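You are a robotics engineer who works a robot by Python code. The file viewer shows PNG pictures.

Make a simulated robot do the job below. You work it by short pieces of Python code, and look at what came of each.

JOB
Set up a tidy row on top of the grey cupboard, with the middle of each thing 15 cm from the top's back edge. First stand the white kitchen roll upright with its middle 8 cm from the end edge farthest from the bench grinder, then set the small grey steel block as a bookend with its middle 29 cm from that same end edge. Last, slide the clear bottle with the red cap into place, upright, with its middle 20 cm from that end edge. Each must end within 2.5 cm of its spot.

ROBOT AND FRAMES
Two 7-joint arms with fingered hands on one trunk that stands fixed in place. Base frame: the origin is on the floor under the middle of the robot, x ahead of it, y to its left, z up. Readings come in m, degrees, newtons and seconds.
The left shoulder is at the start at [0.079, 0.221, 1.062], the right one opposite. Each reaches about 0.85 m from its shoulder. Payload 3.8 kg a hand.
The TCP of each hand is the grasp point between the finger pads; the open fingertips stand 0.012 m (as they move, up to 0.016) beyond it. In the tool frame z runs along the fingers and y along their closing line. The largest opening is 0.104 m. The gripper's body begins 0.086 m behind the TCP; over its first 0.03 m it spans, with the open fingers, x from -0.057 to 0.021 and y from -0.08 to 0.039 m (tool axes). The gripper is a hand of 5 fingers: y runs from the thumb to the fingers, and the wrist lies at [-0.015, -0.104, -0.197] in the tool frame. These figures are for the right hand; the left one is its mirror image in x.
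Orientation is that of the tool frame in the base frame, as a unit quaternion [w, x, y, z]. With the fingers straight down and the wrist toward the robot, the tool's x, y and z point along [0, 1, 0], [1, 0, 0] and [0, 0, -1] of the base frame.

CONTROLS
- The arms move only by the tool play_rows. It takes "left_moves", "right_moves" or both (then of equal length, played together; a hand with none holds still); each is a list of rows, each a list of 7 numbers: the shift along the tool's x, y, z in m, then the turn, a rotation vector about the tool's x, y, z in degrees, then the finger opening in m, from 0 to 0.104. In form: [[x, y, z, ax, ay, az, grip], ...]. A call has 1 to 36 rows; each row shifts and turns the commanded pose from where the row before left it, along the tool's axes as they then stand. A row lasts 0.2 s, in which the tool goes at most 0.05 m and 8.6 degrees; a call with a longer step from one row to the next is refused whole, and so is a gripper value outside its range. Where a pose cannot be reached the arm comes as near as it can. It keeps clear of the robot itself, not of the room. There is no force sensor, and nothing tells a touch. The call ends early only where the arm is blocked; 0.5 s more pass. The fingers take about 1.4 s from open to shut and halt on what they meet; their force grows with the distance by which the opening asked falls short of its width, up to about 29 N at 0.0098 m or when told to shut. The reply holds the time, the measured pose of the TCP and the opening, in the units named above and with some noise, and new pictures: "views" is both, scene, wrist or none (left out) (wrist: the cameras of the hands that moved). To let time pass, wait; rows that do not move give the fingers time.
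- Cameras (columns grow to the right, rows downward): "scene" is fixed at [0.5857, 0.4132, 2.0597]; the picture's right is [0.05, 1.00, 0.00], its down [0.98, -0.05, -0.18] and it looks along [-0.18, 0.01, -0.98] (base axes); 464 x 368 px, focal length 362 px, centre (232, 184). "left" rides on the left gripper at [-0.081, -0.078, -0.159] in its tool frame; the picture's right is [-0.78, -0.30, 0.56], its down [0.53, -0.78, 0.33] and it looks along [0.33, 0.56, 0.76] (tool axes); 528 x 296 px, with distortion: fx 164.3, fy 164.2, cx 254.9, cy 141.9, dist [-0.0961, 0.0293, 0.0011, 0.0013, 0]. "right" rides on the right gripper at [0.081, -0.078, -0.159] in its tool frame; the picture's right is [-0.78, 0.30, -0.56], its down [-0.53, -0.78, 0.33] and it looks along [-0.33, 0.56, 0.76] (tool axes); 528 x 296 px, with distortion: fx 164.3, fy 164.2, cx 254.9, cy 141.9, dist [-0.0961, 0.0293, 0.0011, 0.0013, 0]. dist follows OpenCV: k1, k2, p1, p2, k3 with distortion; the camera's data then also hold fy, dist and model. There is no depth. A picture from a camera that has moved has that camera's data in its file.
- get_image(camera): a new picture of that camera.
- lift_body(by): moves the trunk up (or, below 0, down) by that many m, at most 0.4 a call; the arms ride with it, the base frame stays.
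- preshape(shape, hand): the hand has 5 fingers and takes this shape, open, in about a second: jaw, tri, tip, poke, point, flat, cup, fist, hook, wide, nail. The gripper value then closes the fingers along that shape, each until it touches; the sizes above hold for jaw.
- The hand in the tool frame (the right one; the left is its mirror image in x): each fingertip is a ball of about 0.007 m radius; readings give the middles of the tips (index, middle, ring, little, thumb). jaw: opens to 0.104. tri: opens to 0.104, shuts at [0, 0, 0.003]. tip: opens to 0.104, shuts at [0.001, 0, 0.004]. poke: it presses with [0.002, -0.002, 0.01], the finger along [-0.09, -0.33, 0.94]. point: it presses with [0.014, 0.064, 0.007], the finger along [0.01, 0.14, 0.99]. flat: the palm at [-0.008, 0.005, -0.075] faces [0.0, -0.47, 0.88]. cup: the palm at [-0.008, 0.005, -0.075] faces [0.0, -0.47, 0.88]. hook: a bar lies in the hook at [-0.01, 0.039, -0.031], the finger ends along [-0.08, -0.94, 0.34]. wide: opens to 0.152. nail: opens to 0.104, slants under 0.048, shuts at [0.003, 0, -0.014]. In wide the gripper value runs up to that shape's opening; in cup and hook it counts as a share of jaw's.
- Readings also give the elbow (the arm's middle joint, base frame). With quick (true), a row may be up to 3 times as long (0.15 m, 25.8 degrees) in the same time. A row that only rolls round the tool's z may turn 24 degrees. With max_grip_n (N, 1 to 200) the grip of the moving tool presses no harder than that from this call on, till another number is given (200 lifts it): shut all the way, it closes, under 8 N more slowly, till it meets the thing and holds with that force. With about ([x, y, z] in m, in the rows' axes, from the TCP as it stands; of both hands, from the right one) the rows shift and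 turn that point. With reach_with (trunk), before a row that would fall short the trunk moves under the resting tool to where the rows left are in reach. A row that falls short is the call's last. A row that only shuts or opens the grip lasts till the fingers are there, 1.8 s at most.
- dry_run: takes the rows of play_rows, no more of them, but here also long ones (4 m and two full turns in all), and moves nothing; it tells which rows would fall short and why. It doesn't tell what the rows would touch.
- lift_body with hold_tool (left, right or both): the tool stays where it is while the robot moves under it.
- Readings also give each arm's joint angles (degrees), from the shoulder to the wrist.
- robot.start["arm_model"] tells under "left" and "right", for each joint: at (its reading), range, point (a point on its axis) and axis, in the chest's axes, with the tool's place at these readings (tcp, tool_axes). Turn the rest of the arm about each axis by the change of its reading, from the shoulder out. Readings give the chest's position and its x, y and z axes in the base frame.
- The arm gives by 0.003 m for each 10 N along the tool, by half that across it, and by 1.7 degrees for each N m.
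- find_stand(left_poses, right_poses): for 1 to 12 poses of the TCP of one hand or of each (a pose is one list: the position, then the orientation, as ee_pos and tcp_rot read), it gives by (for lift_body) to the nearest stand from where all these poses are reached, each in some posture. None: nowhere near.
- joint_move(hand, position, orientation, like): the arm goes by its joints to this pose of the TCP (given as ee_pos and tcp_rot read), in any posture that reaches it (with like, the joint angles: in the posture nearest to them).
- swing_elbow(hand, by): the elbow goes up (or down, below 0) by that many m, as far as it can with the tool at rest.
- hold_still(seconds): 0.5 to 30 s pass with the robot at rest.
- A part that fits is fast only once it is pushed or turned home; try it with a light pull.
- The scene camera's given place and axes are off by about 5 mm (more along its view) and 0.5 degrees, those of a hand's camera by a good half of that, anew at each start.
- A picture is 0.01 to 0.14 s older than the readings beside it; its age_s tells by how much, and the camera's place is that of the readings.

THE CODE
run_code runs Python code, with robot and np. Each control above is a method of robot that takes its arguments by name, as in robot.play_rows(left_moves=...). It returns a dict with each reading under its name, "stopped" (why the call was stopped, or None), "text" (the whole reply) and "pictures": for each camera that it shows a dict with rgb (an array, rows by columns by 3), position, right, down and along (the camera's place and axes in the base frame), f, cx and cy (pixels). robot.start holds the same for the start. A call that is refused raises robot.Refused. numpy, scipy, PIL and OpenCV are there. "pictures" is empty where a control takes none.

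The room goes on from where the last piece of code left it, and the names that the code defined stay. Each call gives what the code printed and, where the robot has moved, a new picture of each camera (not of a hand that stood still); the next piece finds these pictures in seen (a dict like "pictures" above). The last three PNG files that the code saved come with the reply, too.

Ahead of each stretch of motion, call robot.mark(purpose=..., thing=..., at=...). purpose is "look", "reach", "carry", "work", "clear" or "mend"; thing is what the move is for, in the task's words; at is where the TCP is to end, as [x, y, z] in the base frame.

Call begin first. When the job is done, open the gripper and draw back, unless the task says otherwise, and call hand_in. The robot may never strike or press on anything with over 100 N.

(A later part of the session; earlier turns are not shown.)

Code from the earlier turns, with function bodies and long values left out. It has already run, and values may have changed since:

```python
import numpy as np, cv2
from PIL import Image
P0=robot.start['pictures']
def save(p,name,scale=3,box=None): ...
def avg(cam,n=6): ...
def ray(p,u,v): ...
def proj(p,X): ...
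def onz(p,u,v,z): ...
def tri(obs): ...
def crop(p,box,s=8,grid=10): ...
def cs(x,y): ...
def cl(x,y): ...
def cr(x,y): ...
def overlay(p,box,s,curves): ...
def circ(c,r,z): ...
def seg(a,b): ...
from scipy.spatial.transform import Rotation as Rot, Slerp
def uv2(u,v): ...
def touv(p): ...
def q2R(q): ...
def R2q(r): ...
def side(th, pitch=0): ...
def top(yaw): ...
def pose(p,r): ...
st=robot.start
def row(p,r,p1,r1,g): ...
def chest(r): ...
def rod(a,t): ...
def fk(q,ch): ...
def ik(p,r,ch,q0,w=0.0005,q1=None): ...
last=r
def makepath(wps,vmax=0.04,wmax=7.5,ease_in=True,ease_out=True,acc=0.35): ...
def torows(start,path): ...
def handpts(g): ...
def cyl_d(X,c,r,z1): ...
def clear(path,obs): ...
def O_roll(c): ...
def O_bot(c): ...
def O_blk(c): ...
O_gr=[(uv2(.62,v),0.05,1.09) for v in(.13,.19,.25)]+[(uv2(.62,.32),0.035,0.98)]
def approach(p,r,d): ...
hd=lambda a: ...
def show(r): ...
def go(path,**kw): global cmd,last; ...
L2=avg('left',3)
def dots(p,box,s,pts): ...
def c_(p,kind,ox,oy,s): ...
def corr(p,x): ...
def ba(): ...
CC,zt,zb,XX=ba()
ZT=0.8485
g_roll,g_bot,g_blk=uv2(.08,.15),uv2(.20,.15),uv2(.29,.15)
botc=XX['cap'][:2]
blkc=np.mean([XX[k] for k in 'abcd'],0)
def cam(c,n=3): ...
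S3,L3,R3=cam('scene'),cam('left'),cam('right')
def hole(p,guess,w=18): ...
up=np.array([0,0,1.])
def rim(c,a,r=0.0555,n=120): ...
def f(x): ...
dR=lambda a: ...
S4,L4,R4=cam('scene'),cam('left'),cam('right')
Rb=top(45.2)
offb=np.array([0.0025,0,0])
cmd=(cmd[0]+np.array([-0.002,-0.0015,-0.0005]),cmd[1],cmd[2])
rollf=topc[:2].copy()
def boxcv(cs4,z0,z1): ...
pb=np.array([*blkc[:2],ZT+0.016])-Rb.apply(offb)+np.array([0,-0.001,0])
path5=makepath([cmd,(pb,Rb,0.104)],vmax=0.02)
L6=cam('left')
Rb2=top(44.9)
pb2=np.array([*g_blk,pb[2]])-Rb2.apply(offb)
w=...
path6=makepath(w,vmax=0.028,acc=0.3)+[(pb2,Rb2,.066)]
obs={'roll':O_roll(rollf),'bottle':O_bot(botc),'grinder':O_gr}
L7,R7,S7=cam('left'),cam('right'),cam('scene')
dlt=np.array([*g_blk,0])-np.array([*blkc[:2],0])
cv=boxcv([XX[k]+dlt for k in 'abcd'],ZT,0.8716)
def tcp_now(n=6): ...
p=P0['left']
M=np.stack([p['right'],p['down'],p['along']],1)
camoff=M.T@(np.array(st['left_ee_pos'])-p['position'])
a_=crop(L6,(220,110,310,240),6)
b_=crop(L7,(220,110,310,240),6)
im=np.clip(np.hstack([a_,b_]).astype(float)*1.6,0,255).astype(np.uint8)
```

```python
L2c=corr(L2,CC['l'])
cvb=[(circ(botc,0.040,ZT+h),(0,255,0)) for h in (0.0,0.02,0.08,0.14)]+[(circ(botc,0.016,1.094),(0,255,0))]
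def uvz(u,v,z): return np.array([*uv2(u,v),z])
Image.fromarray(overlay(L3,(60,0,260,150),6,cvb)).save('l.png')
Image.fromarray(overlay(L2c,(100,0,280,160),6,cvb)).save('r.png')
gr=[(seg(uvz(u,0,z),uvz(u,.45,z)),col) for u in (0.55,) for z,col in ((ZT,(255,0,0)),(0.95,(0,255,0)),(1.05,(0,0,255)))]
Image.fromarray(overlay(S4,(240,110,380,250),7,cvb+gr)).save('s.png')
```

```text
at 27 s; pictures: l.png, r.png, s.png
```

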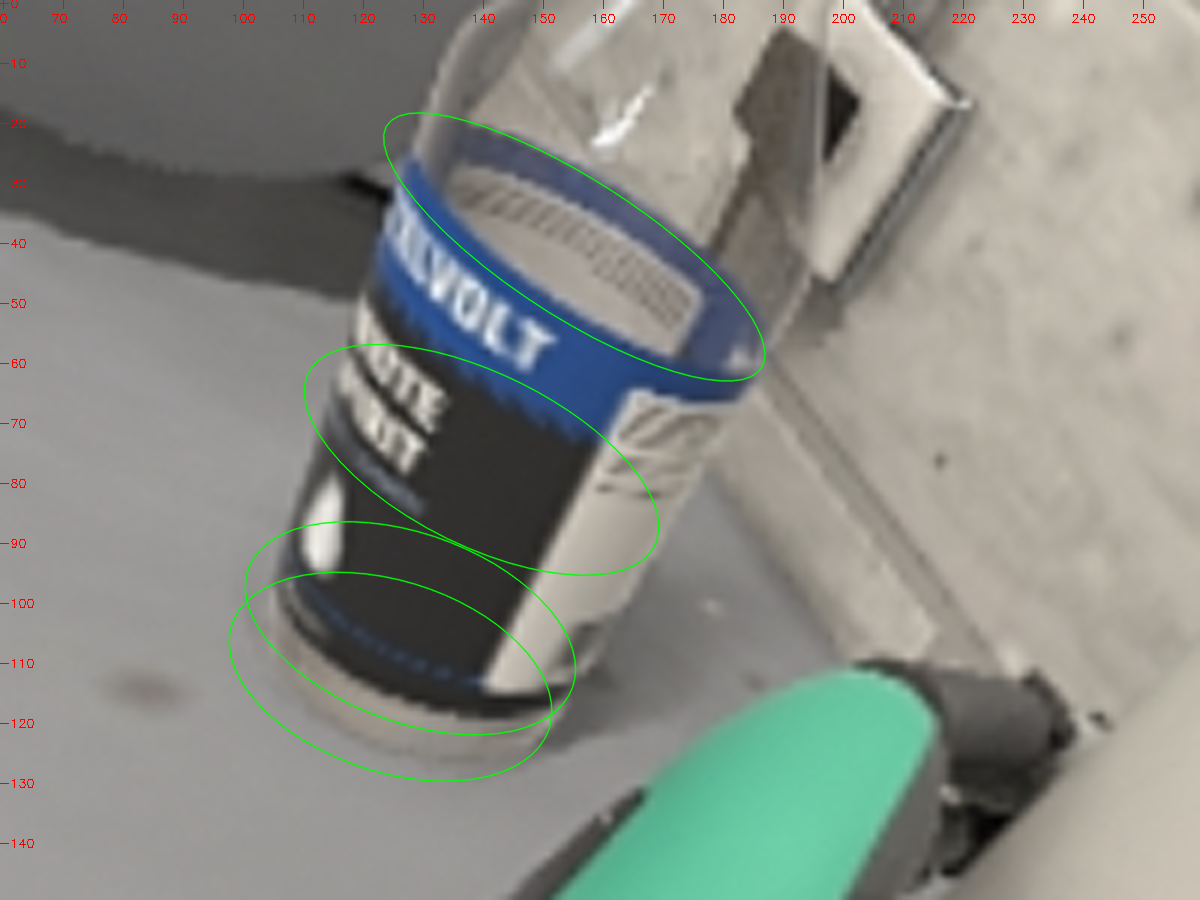

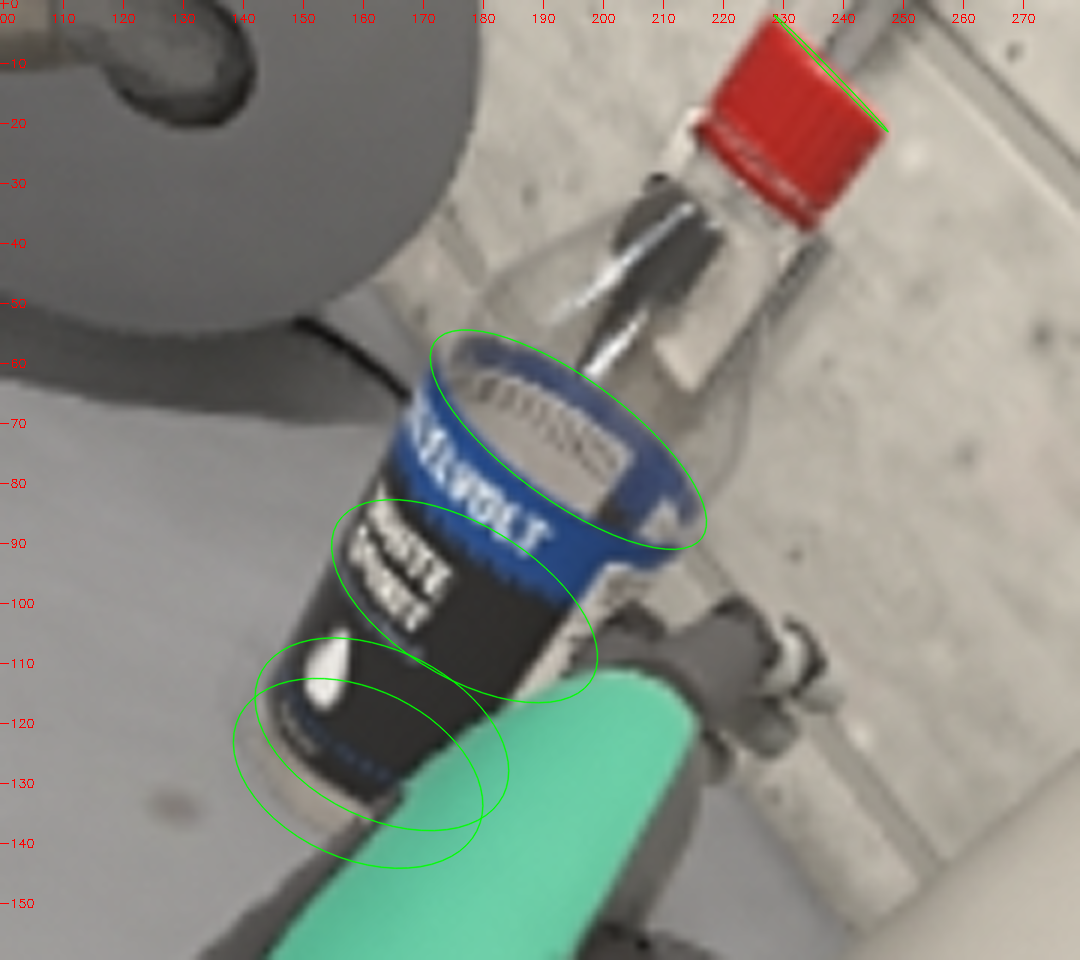

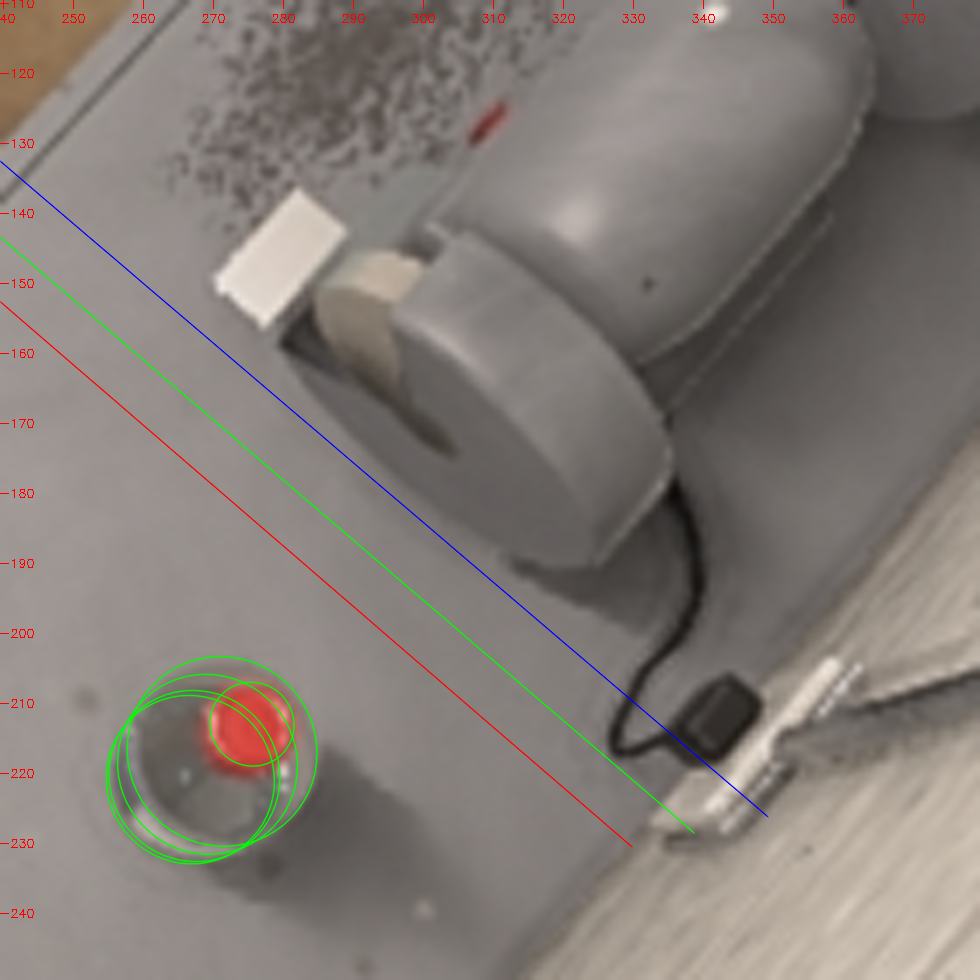

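```python
botc=np.array([0.4885,0.5382])
def O_bot(c): return [(np.array(c),0.039,1.035),(np.array(c),0.02,1.097)]
O_gr=[(uv2(.63,v),0.05,1.09) for v in(.13,.16,.19,.22,.25,.28)]+[(uv2(.62,.32),0.035,0.98)]
obs={'roll':O_roll(rollf),'bottle':O_bot(botc),'block':O_blk(g_blk),'grinder':O_gr}
PIT=15; HB=0.08
offo=np.array([0,0.002,-0.010])
def botpose(c,th,dz=0):
    r_=side(th,PIT); o=side(th,0).apply(offo)
    return np.array([c[0],c[1],ZT+HB+dz])-o, r_
po,Ro=botpose(botc,25)
preo=approach(po,Ro,0.082)
mo=Slerp([0,1],Rot.concatenate([Rb2,Ro]))
G=0.112
w=[(pb2,Rb2,0.10),(pb2+np.array([-0.004,-0.004,0.04]),mo(0.01),0.10),(np.array([0.53,0.41,0.945]),mo(0.25),0.105),(np.array([0.445,0.425,0.955]),mo(0.62),G),(np.array([0.412,0.478,0.953]),mo(0.92),G),(preo,Ro,G)]
path7=makepath(w,wmax=8)
path8=makepath([(preo,Ro,G),(po,Ro,G)],vmax=0.025)
print(len(path7),clear(path7[2:],obs));print(clear(path8,obs))
def slidepath(cuv,ths,dz,vmax=0.02):
    return makepath([(*botpose(uv2(*c),t,dz),0.0) for c,t in zip(cuv,ths)],vmax=vmax)
cuv=[touv(botc),(0.385,0.218),(0.335,0.247),(0.29,0.253),(0.245,0.243),(0.211,0.205),(0.2,0.15)]
ths=[25,19,11,4,-3,-10,-15]
path9=slidepath(cuv,ths,0)
print(len(path9),clear([(p,r_,0.076) for p,r_,g in path9],{k:obs[k] for k in('roll','block','grinder')}))
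print(robot.dry_run(left_moves=torows(cmd,path7+path8[1::2]+path9[1::2]))['text'])
ch=chest(last); q=np.array(last['left_joint angles'])
for p,r_,g in path7+path8[1::2]+path9[1::2]:
    q,e=ik(p,r_,ch,q); print(p.round(3),np.round(q).astype(int),round(e,2),fk(q,ch)[2][3].round(2),fk(q,ch)[2][5].round(2))
```

```text
16 {'roll': (0.097, 0), 'bottle': (0.003, 3), 'block': (0.05, 0), 'grinder': (0.035, 13), 'top': (0.057, 13)}
{'roll': (0.231, 5), 'bottle': (0.014, 3), 'block': (0.078, 5), 'grinder': (0.038, 0), 'top': (0.036, 5)}
19 {'roll': (0.03, 18), 'block': (0.019, 13), 'grinder': (0.076, 0), 'top': (0.035, 18)}
every row is in reach
left fingertips at the last pose, as now bent (base frame): [[0.694, 0.425, 0.934], [0.689, 0.426, 0.918], [0.68, 0.422, 0.903], [0.666, 0.428, 0.892], [0.668, 0.34, 0.928]]
[0.609 0.451 0.878] [ 45  42 -28  72  20 -75  54] 0.0 [0.2  0.41 1.05] [0.52 0.39 1.08]
[0.606 0.448 0.905] [ 45  44 -27  76  21 -78  55] 0.0 [0.19 0.41 1.06] [0.52 0.38 1.1 ]
[0.582 0.432 0.927] [ 37  48 -23  90  20 -82  65] 0.0 [0.17 0.43 1.05] [0.48 0.36 1.12]
[0.557 0.418 0.938] [ 28  51 -18 102  17 -84  76] 0.0 [0.14 0.44 1.04] [0.44 0.35 1.12]
[0.533 0.41  0.944] [ 19  52 -13 111  13 -85  86] 0.0 [0.11 0.45 1.04] [0.41 0.33 1.11]
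[0.512 0.411 0.948] [ 10  53  -8 118   8 -85  95] 0.0 [0.08 0.45 1.03] [0.38 0.32 1.1 ]
[0.492 0.413 0.951] [  1  52  -3 123   2 -84 103] 0.0 [0.05 0.45 1.02] [0.35 0.32 1.09]
[0.473 0.416 0.953] [ -6  49   1 128  -5 -84 110] 0.0 [0.03 0.44 1.02] [0.32 0.31 1.08]
[0.456 0.421 0.955] [-12  46   4 131 -13 -83 117] 0.0 [0.   0.43 1.01] [0.3  0.31 1.07]
[0.443 0.426 0.955] [-16  43   4 132 -20 -82 124] 0.0 [-0.02  0.42  1.  ] [0.29 0.3  1.05]
[0.431 0.435 0.955] [-19  40   5 132 -27 -81 132] 0.0 [-0.03  0.41  0.99] [0.28 0.3  1.04]
[0.421 0.448 0.954] [-22  37   6 132 -33 -79 140] 0.0 [-0.04  0.4   0.99] [0.27 0.3  1.02]
[0.414 0.465 0.954] [-23  34   6 130 -38 -78 147] 0.0 [-0.05  0.39  0.98] [0.27 0.31 1.01]
[0.413 0.482 0.953] [-22  32   7 127 -42 -77 153] 0.0 [-0.05  0.38  0.97] [0.27 0.31 1.  ]
[0.421 0.498 0.951] [-19  31   7 123 -43 -76 157] 0.0 [-0.04  0.37  0.97] [0.29 0.32 0.99]
[0.427 0.507 0.95 ] [-17  31   7 121 -44 -75 159] 0.0 [-0.03  0.37  0.96] [0.29 0.33 0.99]
[0.447 0.517 0.944] [-12  31   6 116 -43 -74 159] 0.0 [-0.01  0.37  0.96] [0.31 0.34 0.98]
[0.482 0.533 0.933] [ -5  32   3 106 -43 -71 160] 0.0 [0.02 0.37 0.96] [0.35 0.36 0.97]
[0.498 0.541 0.928] [ -1  32   2 102 -43 -69 160] 0.0 [0.04 0.37 0.96] [0.37 0.36 0.96]
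[0.499 0.52  0.928] [ -2  31   1 104 -44 -70 160] 0.0 [0.03 0.37 0.96] [0.36 0.35 0.96]
[0.502 0.481 0.928] [ -3  30  -2 108 -45 -71 159] 0.0 [0.03 0.36 0.95] [0.35 0.32 0.96]
[0.509 0.443 0.928] [ -3  29  -5 110 -46 -70 158] 0.0 [0.03 0.36 0.95] [0.35 0.29 0.96]
[0.523 0.406 0.928] [ -2  29  -9 111 -46 -67 157] 0.0 [0.03 0.36 0.95] [0.35 0.27 0.96]
[0.549 0.377 0.928] [  1  29 -12 109 -45 -63 156] 0.0 [0.05 0.36 0.95] [0.36 0.26 0.96]
[0.58  0.354 0.928] [  6  29 -14 105 -42 -58 154] 0.0 [0.07 0.36 0.95] [0.38 0.26 0.96]
[0.619 0.355 0.928] [ 12  31 -16  98 -38 -50 153] 0.0 [0.09 0.36 0.96] [0.41 0.28 0.96]
[0.656 0.364 0.928] [ 19  32 -17  89 -33 -42 151] 0.0 [0.12 0.37 0.97] [0.44 0.3  0.96]
[0.677 0.382 0.928] [ 23  33 -18  83 -31 -36 151] 0.0 [0.14 0.37 0.98] [0.46 0.33 0.96]
at 27 s; pictures: scene
```

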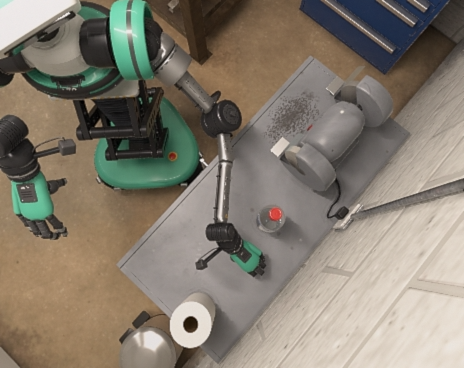

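```python
TH0=30
po,Ro=botpose(botc,TH0)
preo=approach(po,Ro,0.085)
mo=Slerp([0,1],Rot.concatenate([Rb2,Ro]))
w=[(pb2,Rb2,0.10),(pb2+np.array([-0.004,-0.005,0.04]),mo(0.01),0.10),(np.array([0.535,0.38,0.94]),mo(0.22),0.105),(np.array([0.455,0.39,0.955]),mo(0.58),G),(np.array([0.418,0.455,0.955]),mo(0.9),G),(preo,Ro,G)]
path7=makepath(w,wmax=8)
path8=makepath([(preo,Ro,G),(po,Ro,G)],vmax=0.025)
print(len(path7),clear(path7[2:],obs));print(clear(path8,obs))
for i,pt in enumerate(path7): print(i,pt[0].round(3),clear([pt],{'b':obs['bottle'],'k':obs['block']}))
ths=[TH0,23,14,6,-2,-9,-15]
path9=slidepath(cuv,ths,0)
print(robot.dry_run(left_moves=torows(cmd,path7+path8[1::2]+path9[1::2]))['text'])
```

```text
17 {'roll': (0.09, 0), 'bottle': (0.034, 3), 'block': (0.045, 0), 'grinder': (0.043, 14), 'top': (0.058, 14)}
{'roll': (0.23, 5), 'bottle': (0.014, 3), 'block': (0.077, 5), 'grinder': (0.045, 0), 'top': (0.036, 5)}
0 [0.609 0.452 0.878] {'b': (0.05, 0), 'k': (0.003, 0), 'top': (0.017, 0)}
1 [0.606 0.447 0.904] {'b': (0.05, 0), 'k': (0.024, 0), 'top': (0.043, 0)}
2 [0.586 0.423 0.923] {'b': (0.045, 0), 'k': (0.045, 0), 'top': (0.059, 0)}
3 [0.561 0.397 0.933] {'b': (0.044, 0), 'k': (0.057, 0), 'top': (0.066, 0)}
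4 [0.538 0.38  0.939] {'b': (0.039, 0), 'k': (0.066, 0), 'top': (0.07, 0)}
5 [0.518 0.38  0.944] {'b': (0.034, 0), 'k': (0.08, 0), 'top': (0.074, 0)}
6 [0.499 0.382 0.949] {'b': (0.038, 0), 'k': (0.096, 0), 'top': (0.077, 0)}
7 [0.482 0.384 0.952] {'b': (0.041, 0), 'k': (0.113, 0), 'top': (0.08, 0)}
8 [0.467 0.387 0.954] {'b': (0.044, 0), 'k': (0.129, 0), 'top': (0.082, 0)}
9 [0.455 0.39  0.955] {'b': (0.045, 0), 'k': (0.144, 0), 'top': (0.083, 0)}
10 [0.443 0.397 0.955] {'b': (0.046, 0), 'k': (0.158, 0), 'top': (0.084, 0)}
11 [0.432 0.41  0.955] {'b': (0.046, 0), 'k': (0.157, 0), 'top': (0.085, 0)}
12 [0.423 0.428 0.955] {'b': (0.048, 0), 'k': (0.153, 0), 'top': (0.079, 0)}
13 [0.418 0.448 0.955] {'b': (0.049, 0), 'k': (0.147, 0), 'top': (0.073, 0)}
14 [0.42  0.47  0.954] {'b': (0.048, 0), 'k': (0.139, 0), 'top': (0.066, 0)}
15 [0.424 0.49  0.952] {'b': (0.046, 0), 'k': (0.132, 0), 'top': (0.06, 0)}
16 [0.427 0.5   0.95 ] {'b': (0.046, 0), 'k': (0.129, 0), 'top': (0.058, 0)}
every row is in reach
left fingertips at the last pose, as now bent (base frame): [[0.694, 0.425, 0.934], [0.689, 0.426, 0.918], [0.68, 0.422, 0.903], [0.666, 0.428, 0.892], [0.669, 0.339, 0.928]]
at 27 s; pictures: scene
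```

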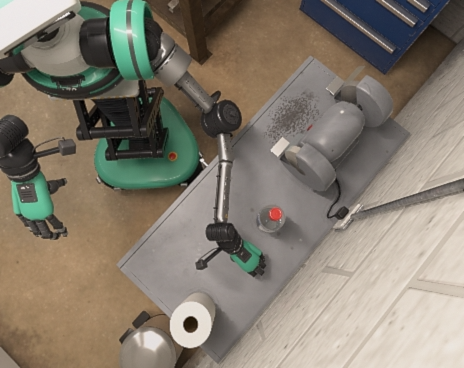

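```python
robot.mark(purpose="clear",thing="small grey steel block",at=[float(a) for a in path7[1][0]])
go([(pb2,Rb2,0.10)])
robot.mark(purpose="reach",thing="clear bottle with the red cap",at=[float(a) for a in po])
go(path7)
L8,R8,S8=cam('left'),cam('right'),cam('scene')
cvb=[(circ(botc,0.038,ZT+h),(0,255,0)) for h in (0.0,0.02,0.137)]+[(circ(botc,0.016,1.094),(0,255,0))]
Image.fromarray(overlay(L8,(180,20,500,280),4,cvb+cv)).save('l.png')
Image.fromarray(overlay(R8,(0,20,150,150),7,cv)).save('r.png')
Image.fromarray(overlay(S8,(190,150,320,300),7,cv[:1])).save('s.png')
```

```text
stopped None t 28.7
left_ee_pos [0.6099, 0.4528, 0.8645]
left_tcp_rot [0.001, 0.382, 0.924, 0.002]
left_opening 0.0971
left_fingertips [[-0.0059, 0.0566, 0.0036], [0.0112, 0.0564, 0.0043], [0.0272, 0.057, -0.0002], [0.0428, 0.0545, -0.0176], [-0.0009, -0.058, 0.0014]]
left_joint angles [43.5, 42.1, -28.2, 71.7, 19.8, -73.5, 54.9]
left_elbow [0.1959, 0.4043, 1.0483]
chest position [-0.0052, 0.0009, 1.2088]
err [-0.      0.0007  0.    ] [ 0.17 -0.19  0.18]
stopped None t 32.6
left_ee_pos [0.4274, 0.5026, 0.9527]
left_tcp_rot [0.588, -0.205, 0.767, 0.156]
left_opening 0.1097
left_fingertips [[-0.0056, 0.0617, 0.0], [0.0107, 0.0629, 0.002], [0.0282, 0.0632, -0.0008], [0.0427, 0.0595, -0.0204], [0.0, -0.064, -0.0004]]
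left_joint angles [-12.6, 30.9, 2.7, 119.9, -45.9, -83.2, 159.2]
left_elbow [-0.0137, 0.3745, 0.9574]
chest position [-0.0054, 0.001, 1.2091]
err [0.0003 0.0022 0.0022] [-0.13  0.02 -0.15]
at 33 s; pictures: scene, left, l.png, r.png, s.png
```

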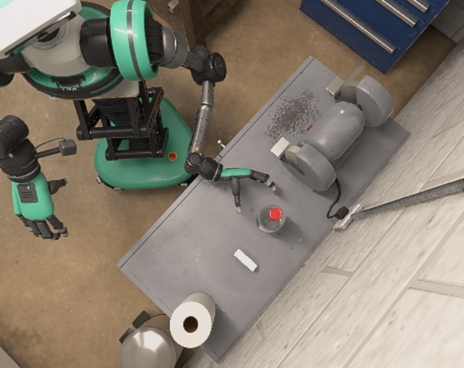

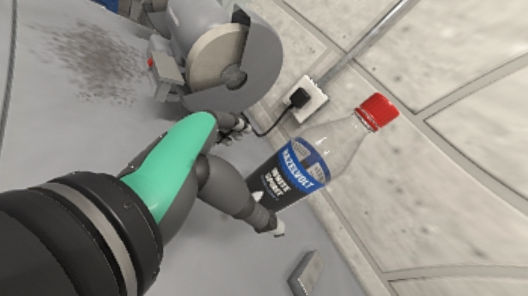

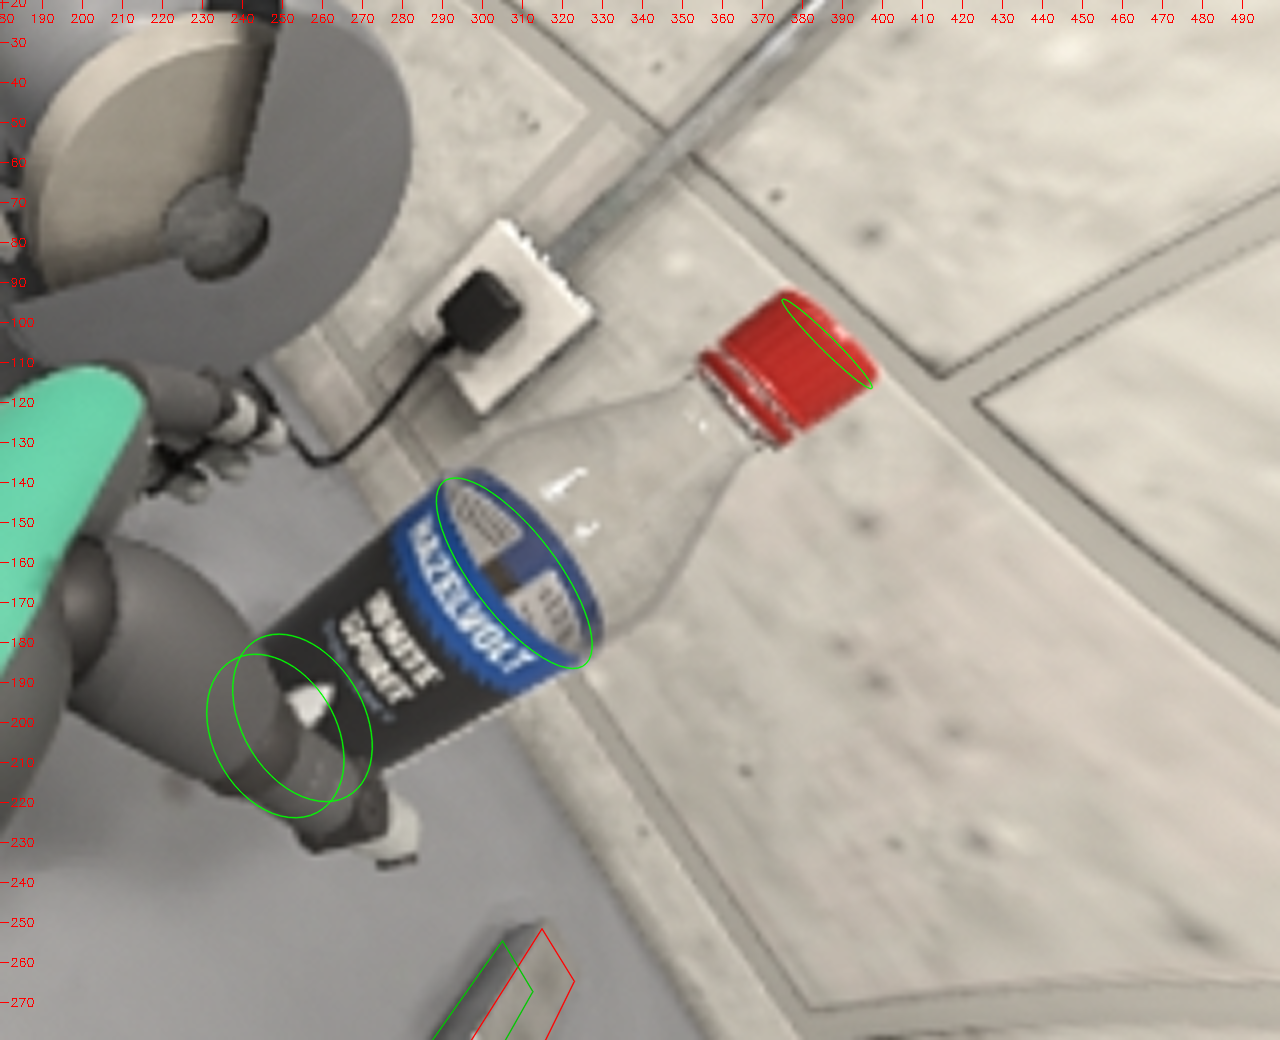

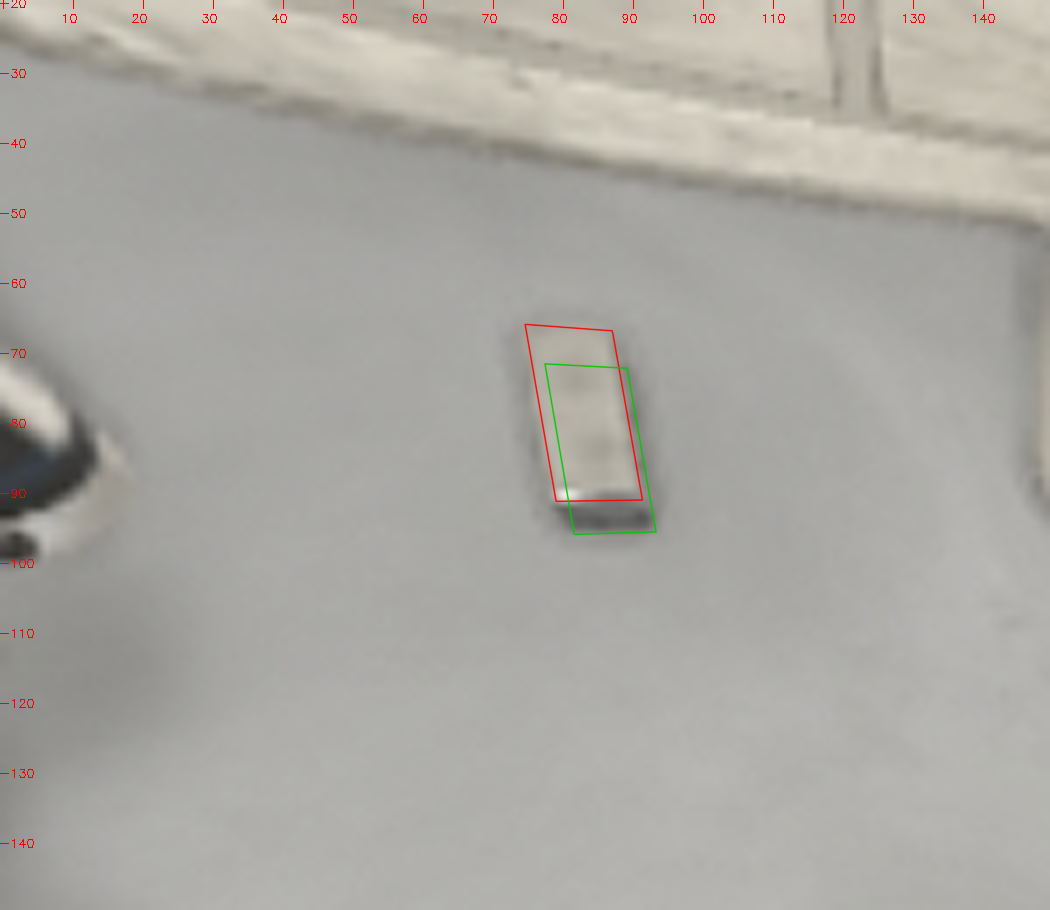

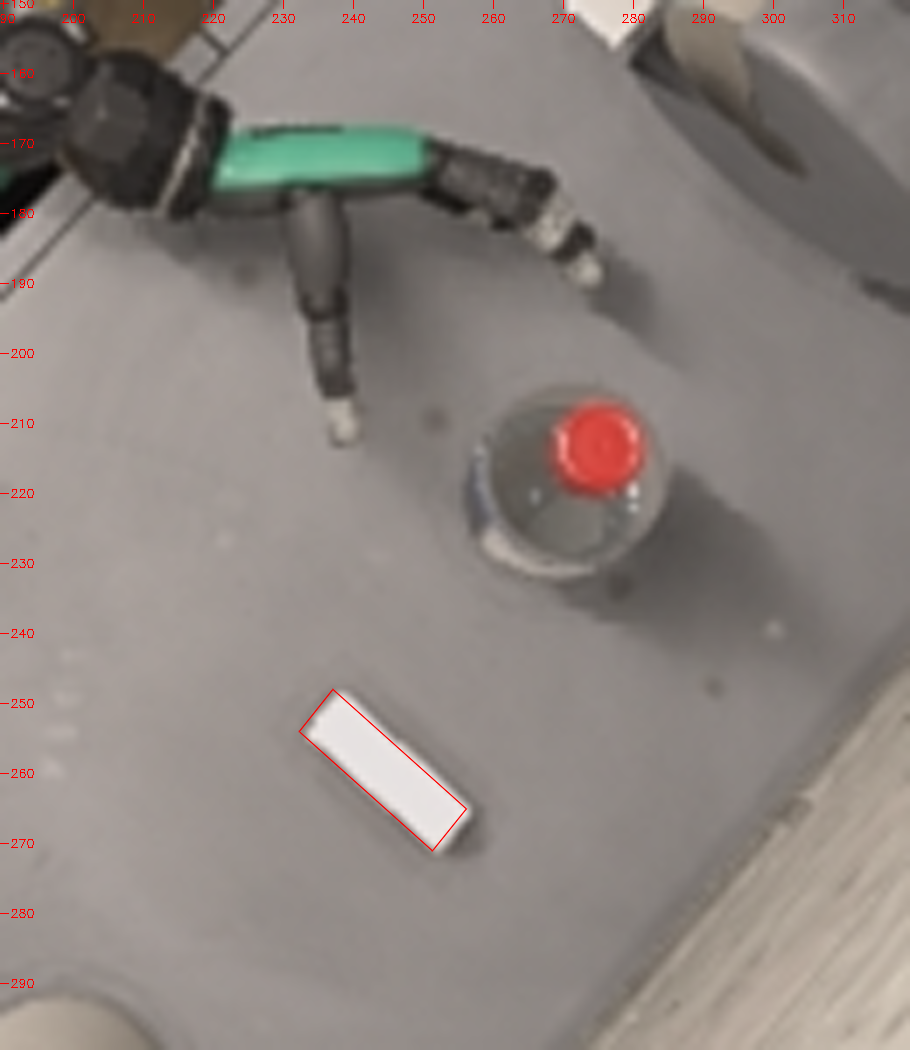

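```python
po,Ro=botpose(botc,TH0); po=po+np.array([0,-0.001,-0.001])
path8=makepath([cmd,(po,Ro,G)],vmax=0.025)
path8.append((po,Ro,0.0))
robot.mark(purpose="reach",thing="clear bottle with the red cap",at=[float(a) for a in po])
go(path8,max_grip_n=10)
L9,R9,S9=cam('left'),cam('right'),cam('scene')
def capc(p):
    im=p['rgb'].astype(int); m=((im[...,0]>150)&(im[...,0]-im[...,1]>70)&(im[...,0]-im[...,2]>70)).astype(np.uint8)
    m[:190]=0
    n,lab,stt,cen=cv2.connectedComponentsWithStats(m); i=1+np.argmax(stt[1:,4]); return cen[i]
print(onz(S8,*capc(S8),1.09),onz(S9,*capc(S9),1.09))
Image.fromarray(overlay(L9,(150,20,450,280),4,cvb)).save('l.png')
Image.fromarray(overlay(S9,(200,160,320,270),8,[])).save('s.png')
```

```text
stopped None t 36.4
left_ee_pos [0.4988, 0.5391, 0.9274]
left_tcp_rot [0.588, -0.204, 0.767, 0.157]
left_opening 0.073
left_fingertips [[-0.0066, 0.0487, 0.0058], [0.0109, 0.0406, 0.004], [0.0279, 0.0429, -0.0005], [0.0415, 0.0444, -0.0136], [-0.0009, -0.0393, 0.0028]]
left_joint angles [2.4, 30.3, -0.1, 100.2, -45.3, -75.0, 160.7]
left_elbow [0.055, 0.3682, 0.9535]
chest position [-0.0052, 0.0008, 1.2091]
err [ 0.0006 -0.0014 -0.0001] [ 0.03  0.06 -0.17]
[0.4884 0.5372 1.09  ] [0.4886 0.5362 1.09  ]
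at 36 s; pictures: scene, left, l.png, s.png
```

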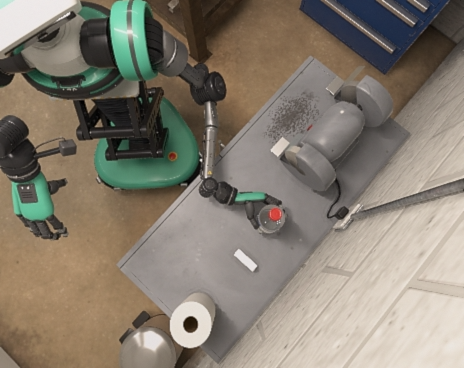

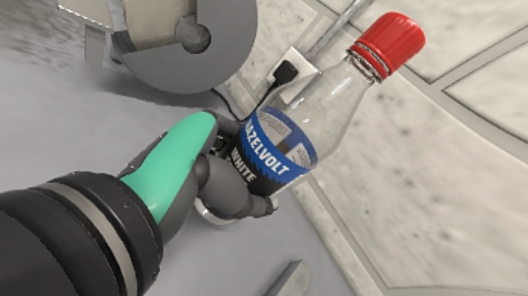

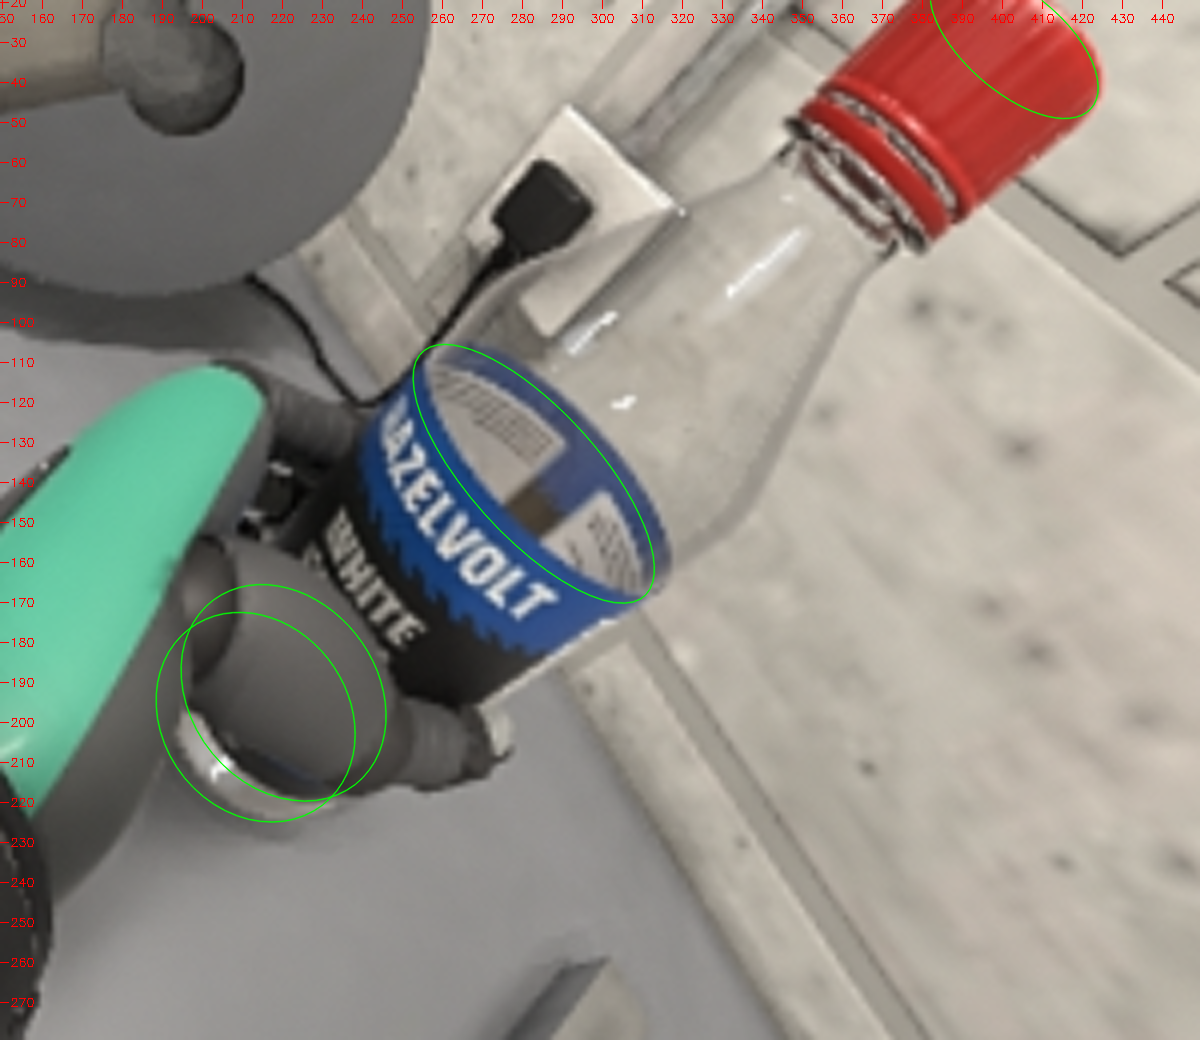

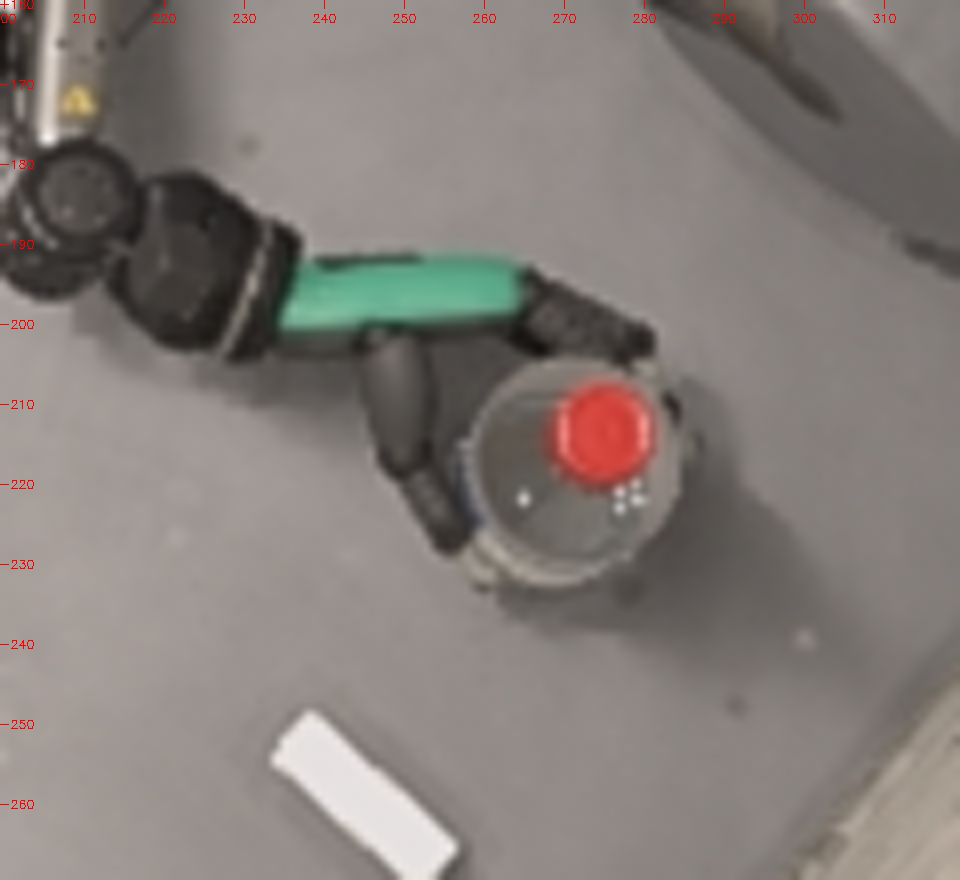

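```python
offo=side(TH0,0).inv().apply(np.array([0.4895,0.5375,0])-np.array([*cmd[0][:2],0])); print(offo)
DZ=-0.0025
cuvA=[(0.385,0.219),(0.335,0.248),(0.29,0.255),(0.25,0.247)]; thA=[23,14,6,-1]
w=[cmd]+[(*botpose(uv2(*c),t,DZ),0.0) for c,t in zip(cuvA,thA)]
path9=makepath(w,vmax=0.018,acc=0.3)
print(len(path9))
robot.mark(purpose="work",thing="clear bottle with the red cap",at=[float(a) for a in botpose(g_bot,-15,DZ)[0]])
go(path9)
L10,R10,S10=cam('left'),cam('right'),cam('scene')
c=uv2(*cuvA[-1]); print(touv(onz(S10,*capc(S10),1.09)),cuvA[-1])
def botcv(c): return [(circ(c,0.038,ZT+h),(0,255,0)) for h in (0.0,0.02,0.137)]+[(circ(c,0.016,1.094),(0,255,0))]
Image.fromarray(np.hstack([crop(L9,(170,0,440,250),3),crop(L10,(170,0,440,250),3)])).save('l.png')
Image.fromarray(overlay(R10,(0,0,200,170),6,botcv(c))).save('r.png')
Image.fromarray(overlay(S10,(160,190,280,330),7,botcv(c))).save('s.png')
```

```text
[ 0.      0.0018 -0.009 ]
15
stopped None t 39.7
left_ee_pos [0.5757, 0.3544, 0.9278]
left_tcp_rot [0.609, 0.006, 0.794, -0.004]
left_opening 0.0724
left_fingertips [[-0.0047, 0.0518, 0.0055], [0.0109, 0.0406, 0.004], [0.0278, 0.0412, 0.0009], [0.042, 0.0435, -0.012], [-0.0003, -0.0374, 0.0028]]
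left_joint angles [6.1, 29.6, -15.5, 105.5, -43.1, -60.9, 155.5]
left_elbow [0.0681, 0.3592, 0.9457]
chest position [-0.0053, 0.0009, 1.2083]
err [-0.0008 -0.0007  0.0018] [0.06 0.02 0.18]
[0.2617 0.2506] (0.25, 0.247)
at 40 s; pictures: scene, left, l.png, r.png, s.png
```

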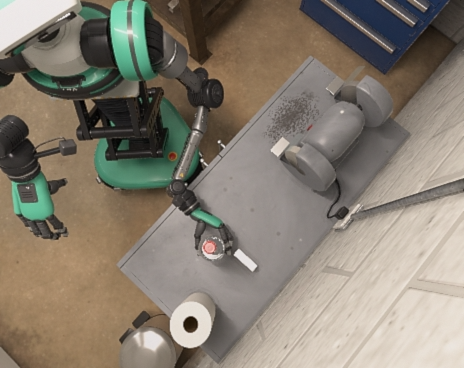

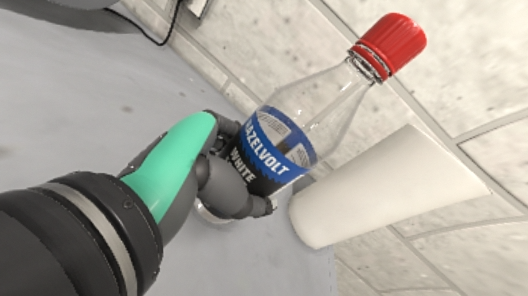

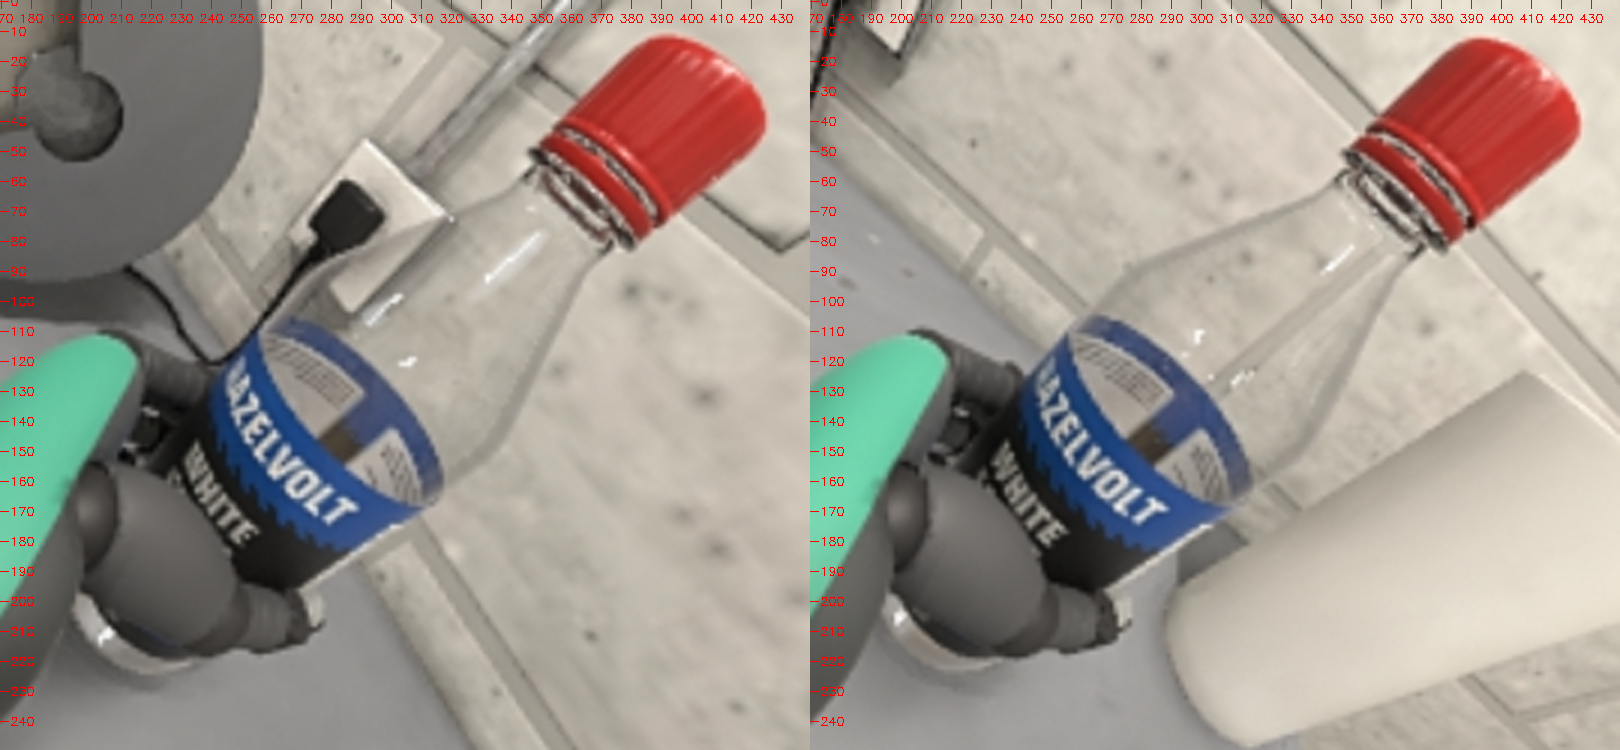

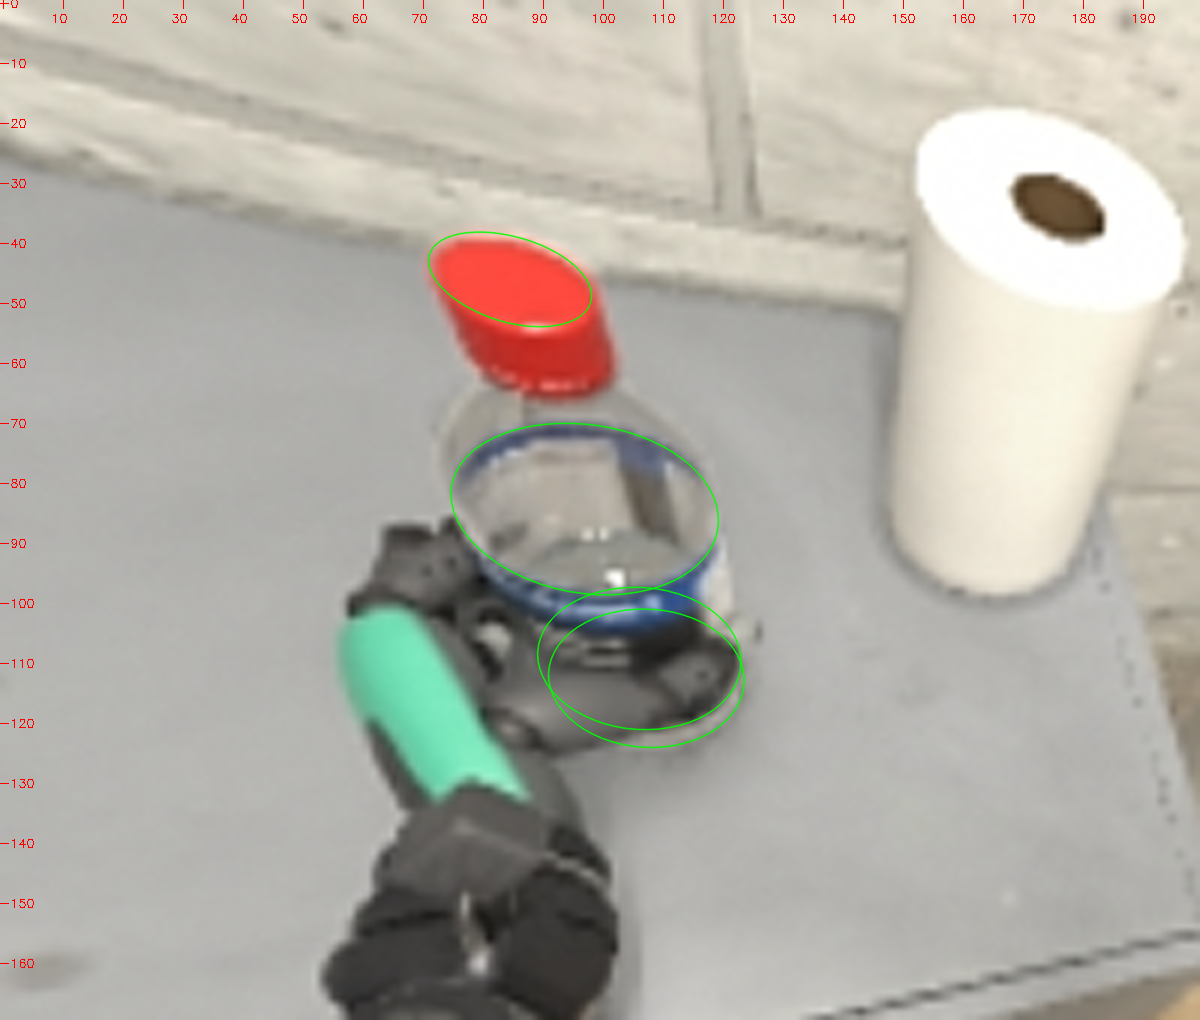

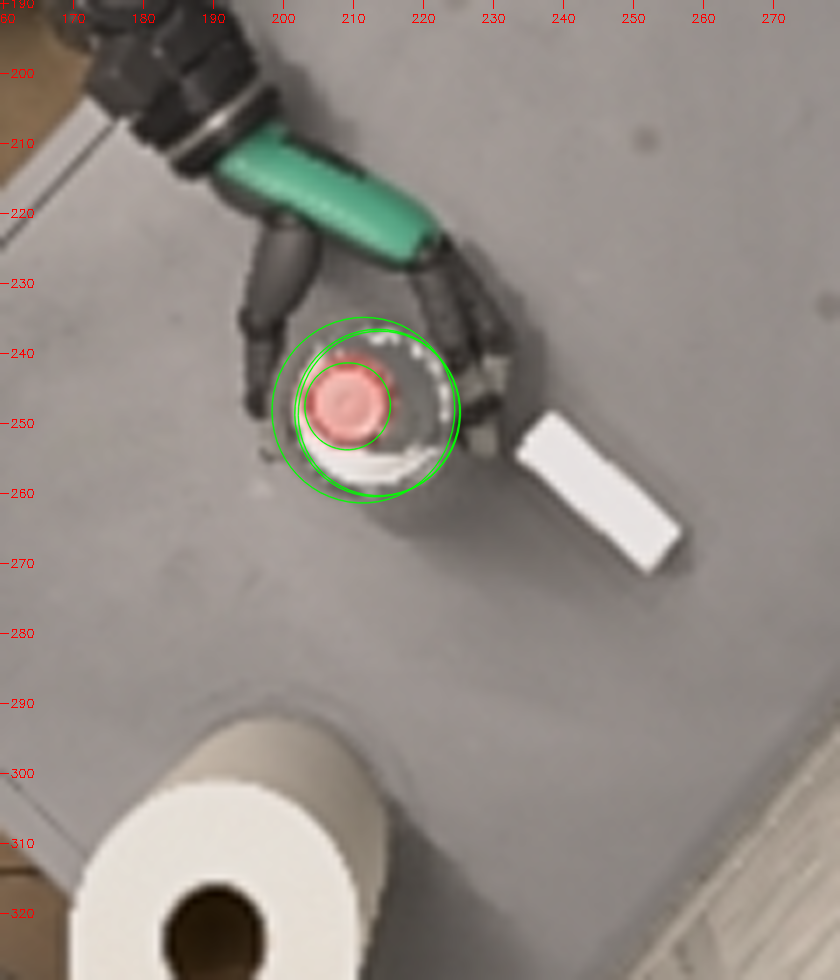

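```python
cuvB=[(0.217,0.215),(0.203,0.18),(0.2,0.149)]; thB=[-8,-12,-15]
w=[cmd]+[(*botpose(uv2(*c),t,DZ),0.0) for c,t in zip(cuvB,thB)]
path10=makepath(w,vmax=0.016,acc=0.3)
print(len(path10),clear([(p,r_,0.076) for p,r_,g in path10],{k:obs[k] for k in('roll','block')}))
robot.mark(purpose="work",thing="clear bottle with the red cap",at=[float(a) for a in path10[-1][0]])
go(path10)
L11,R11,S11=cam('left'),cam('right'),cam('scene')
Image.fromarray(np.hstack([crop(L9,(170,0,440,250),3),crop(L11,(170,0,440,250),3)])).save('l.png')
Image.fromarray(overlay(R11,(40,0,220,150),6,botcv(g_bot))).save('r.png')
Image.fromarray(overlay(S11,(160,220,280,360),7,botcv(g_bot))).save('s.png')
```

```text
10 {'roll': (0.031, 9), 'block': (0.017, 2), 'top': (0.032, 0)}
stopped None t 42.0
left_ee_pos [0.6812, 0.3858, 0.9273]
left_tcp_rot [0.603, 0.104, 0.787, -0.077]
left_opening 0.0711
left_fingertips [[-0.0063, 0.0494, 0.0059], [0.0109, 0.0406, 0.004], [0.0265, 0.042, 0.0007], [0.042, 0.0435, -0.012], [-0.0005, -0.0392, 0.0027]]
left_joint angles [23.0, 32.8, -16.8, 81.8, -30.2, -35.1, 149.4]
left_elbow [0.1393, 0.3716, 0.9769]
chest position [-0.0054, 0.0006, 1.2083]
err [ 0.0007 -0.0009  0.0013] [0.26 0.05 0.13]
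at 42 s; pictures: scene, left, l.png, r.png, s.png
```

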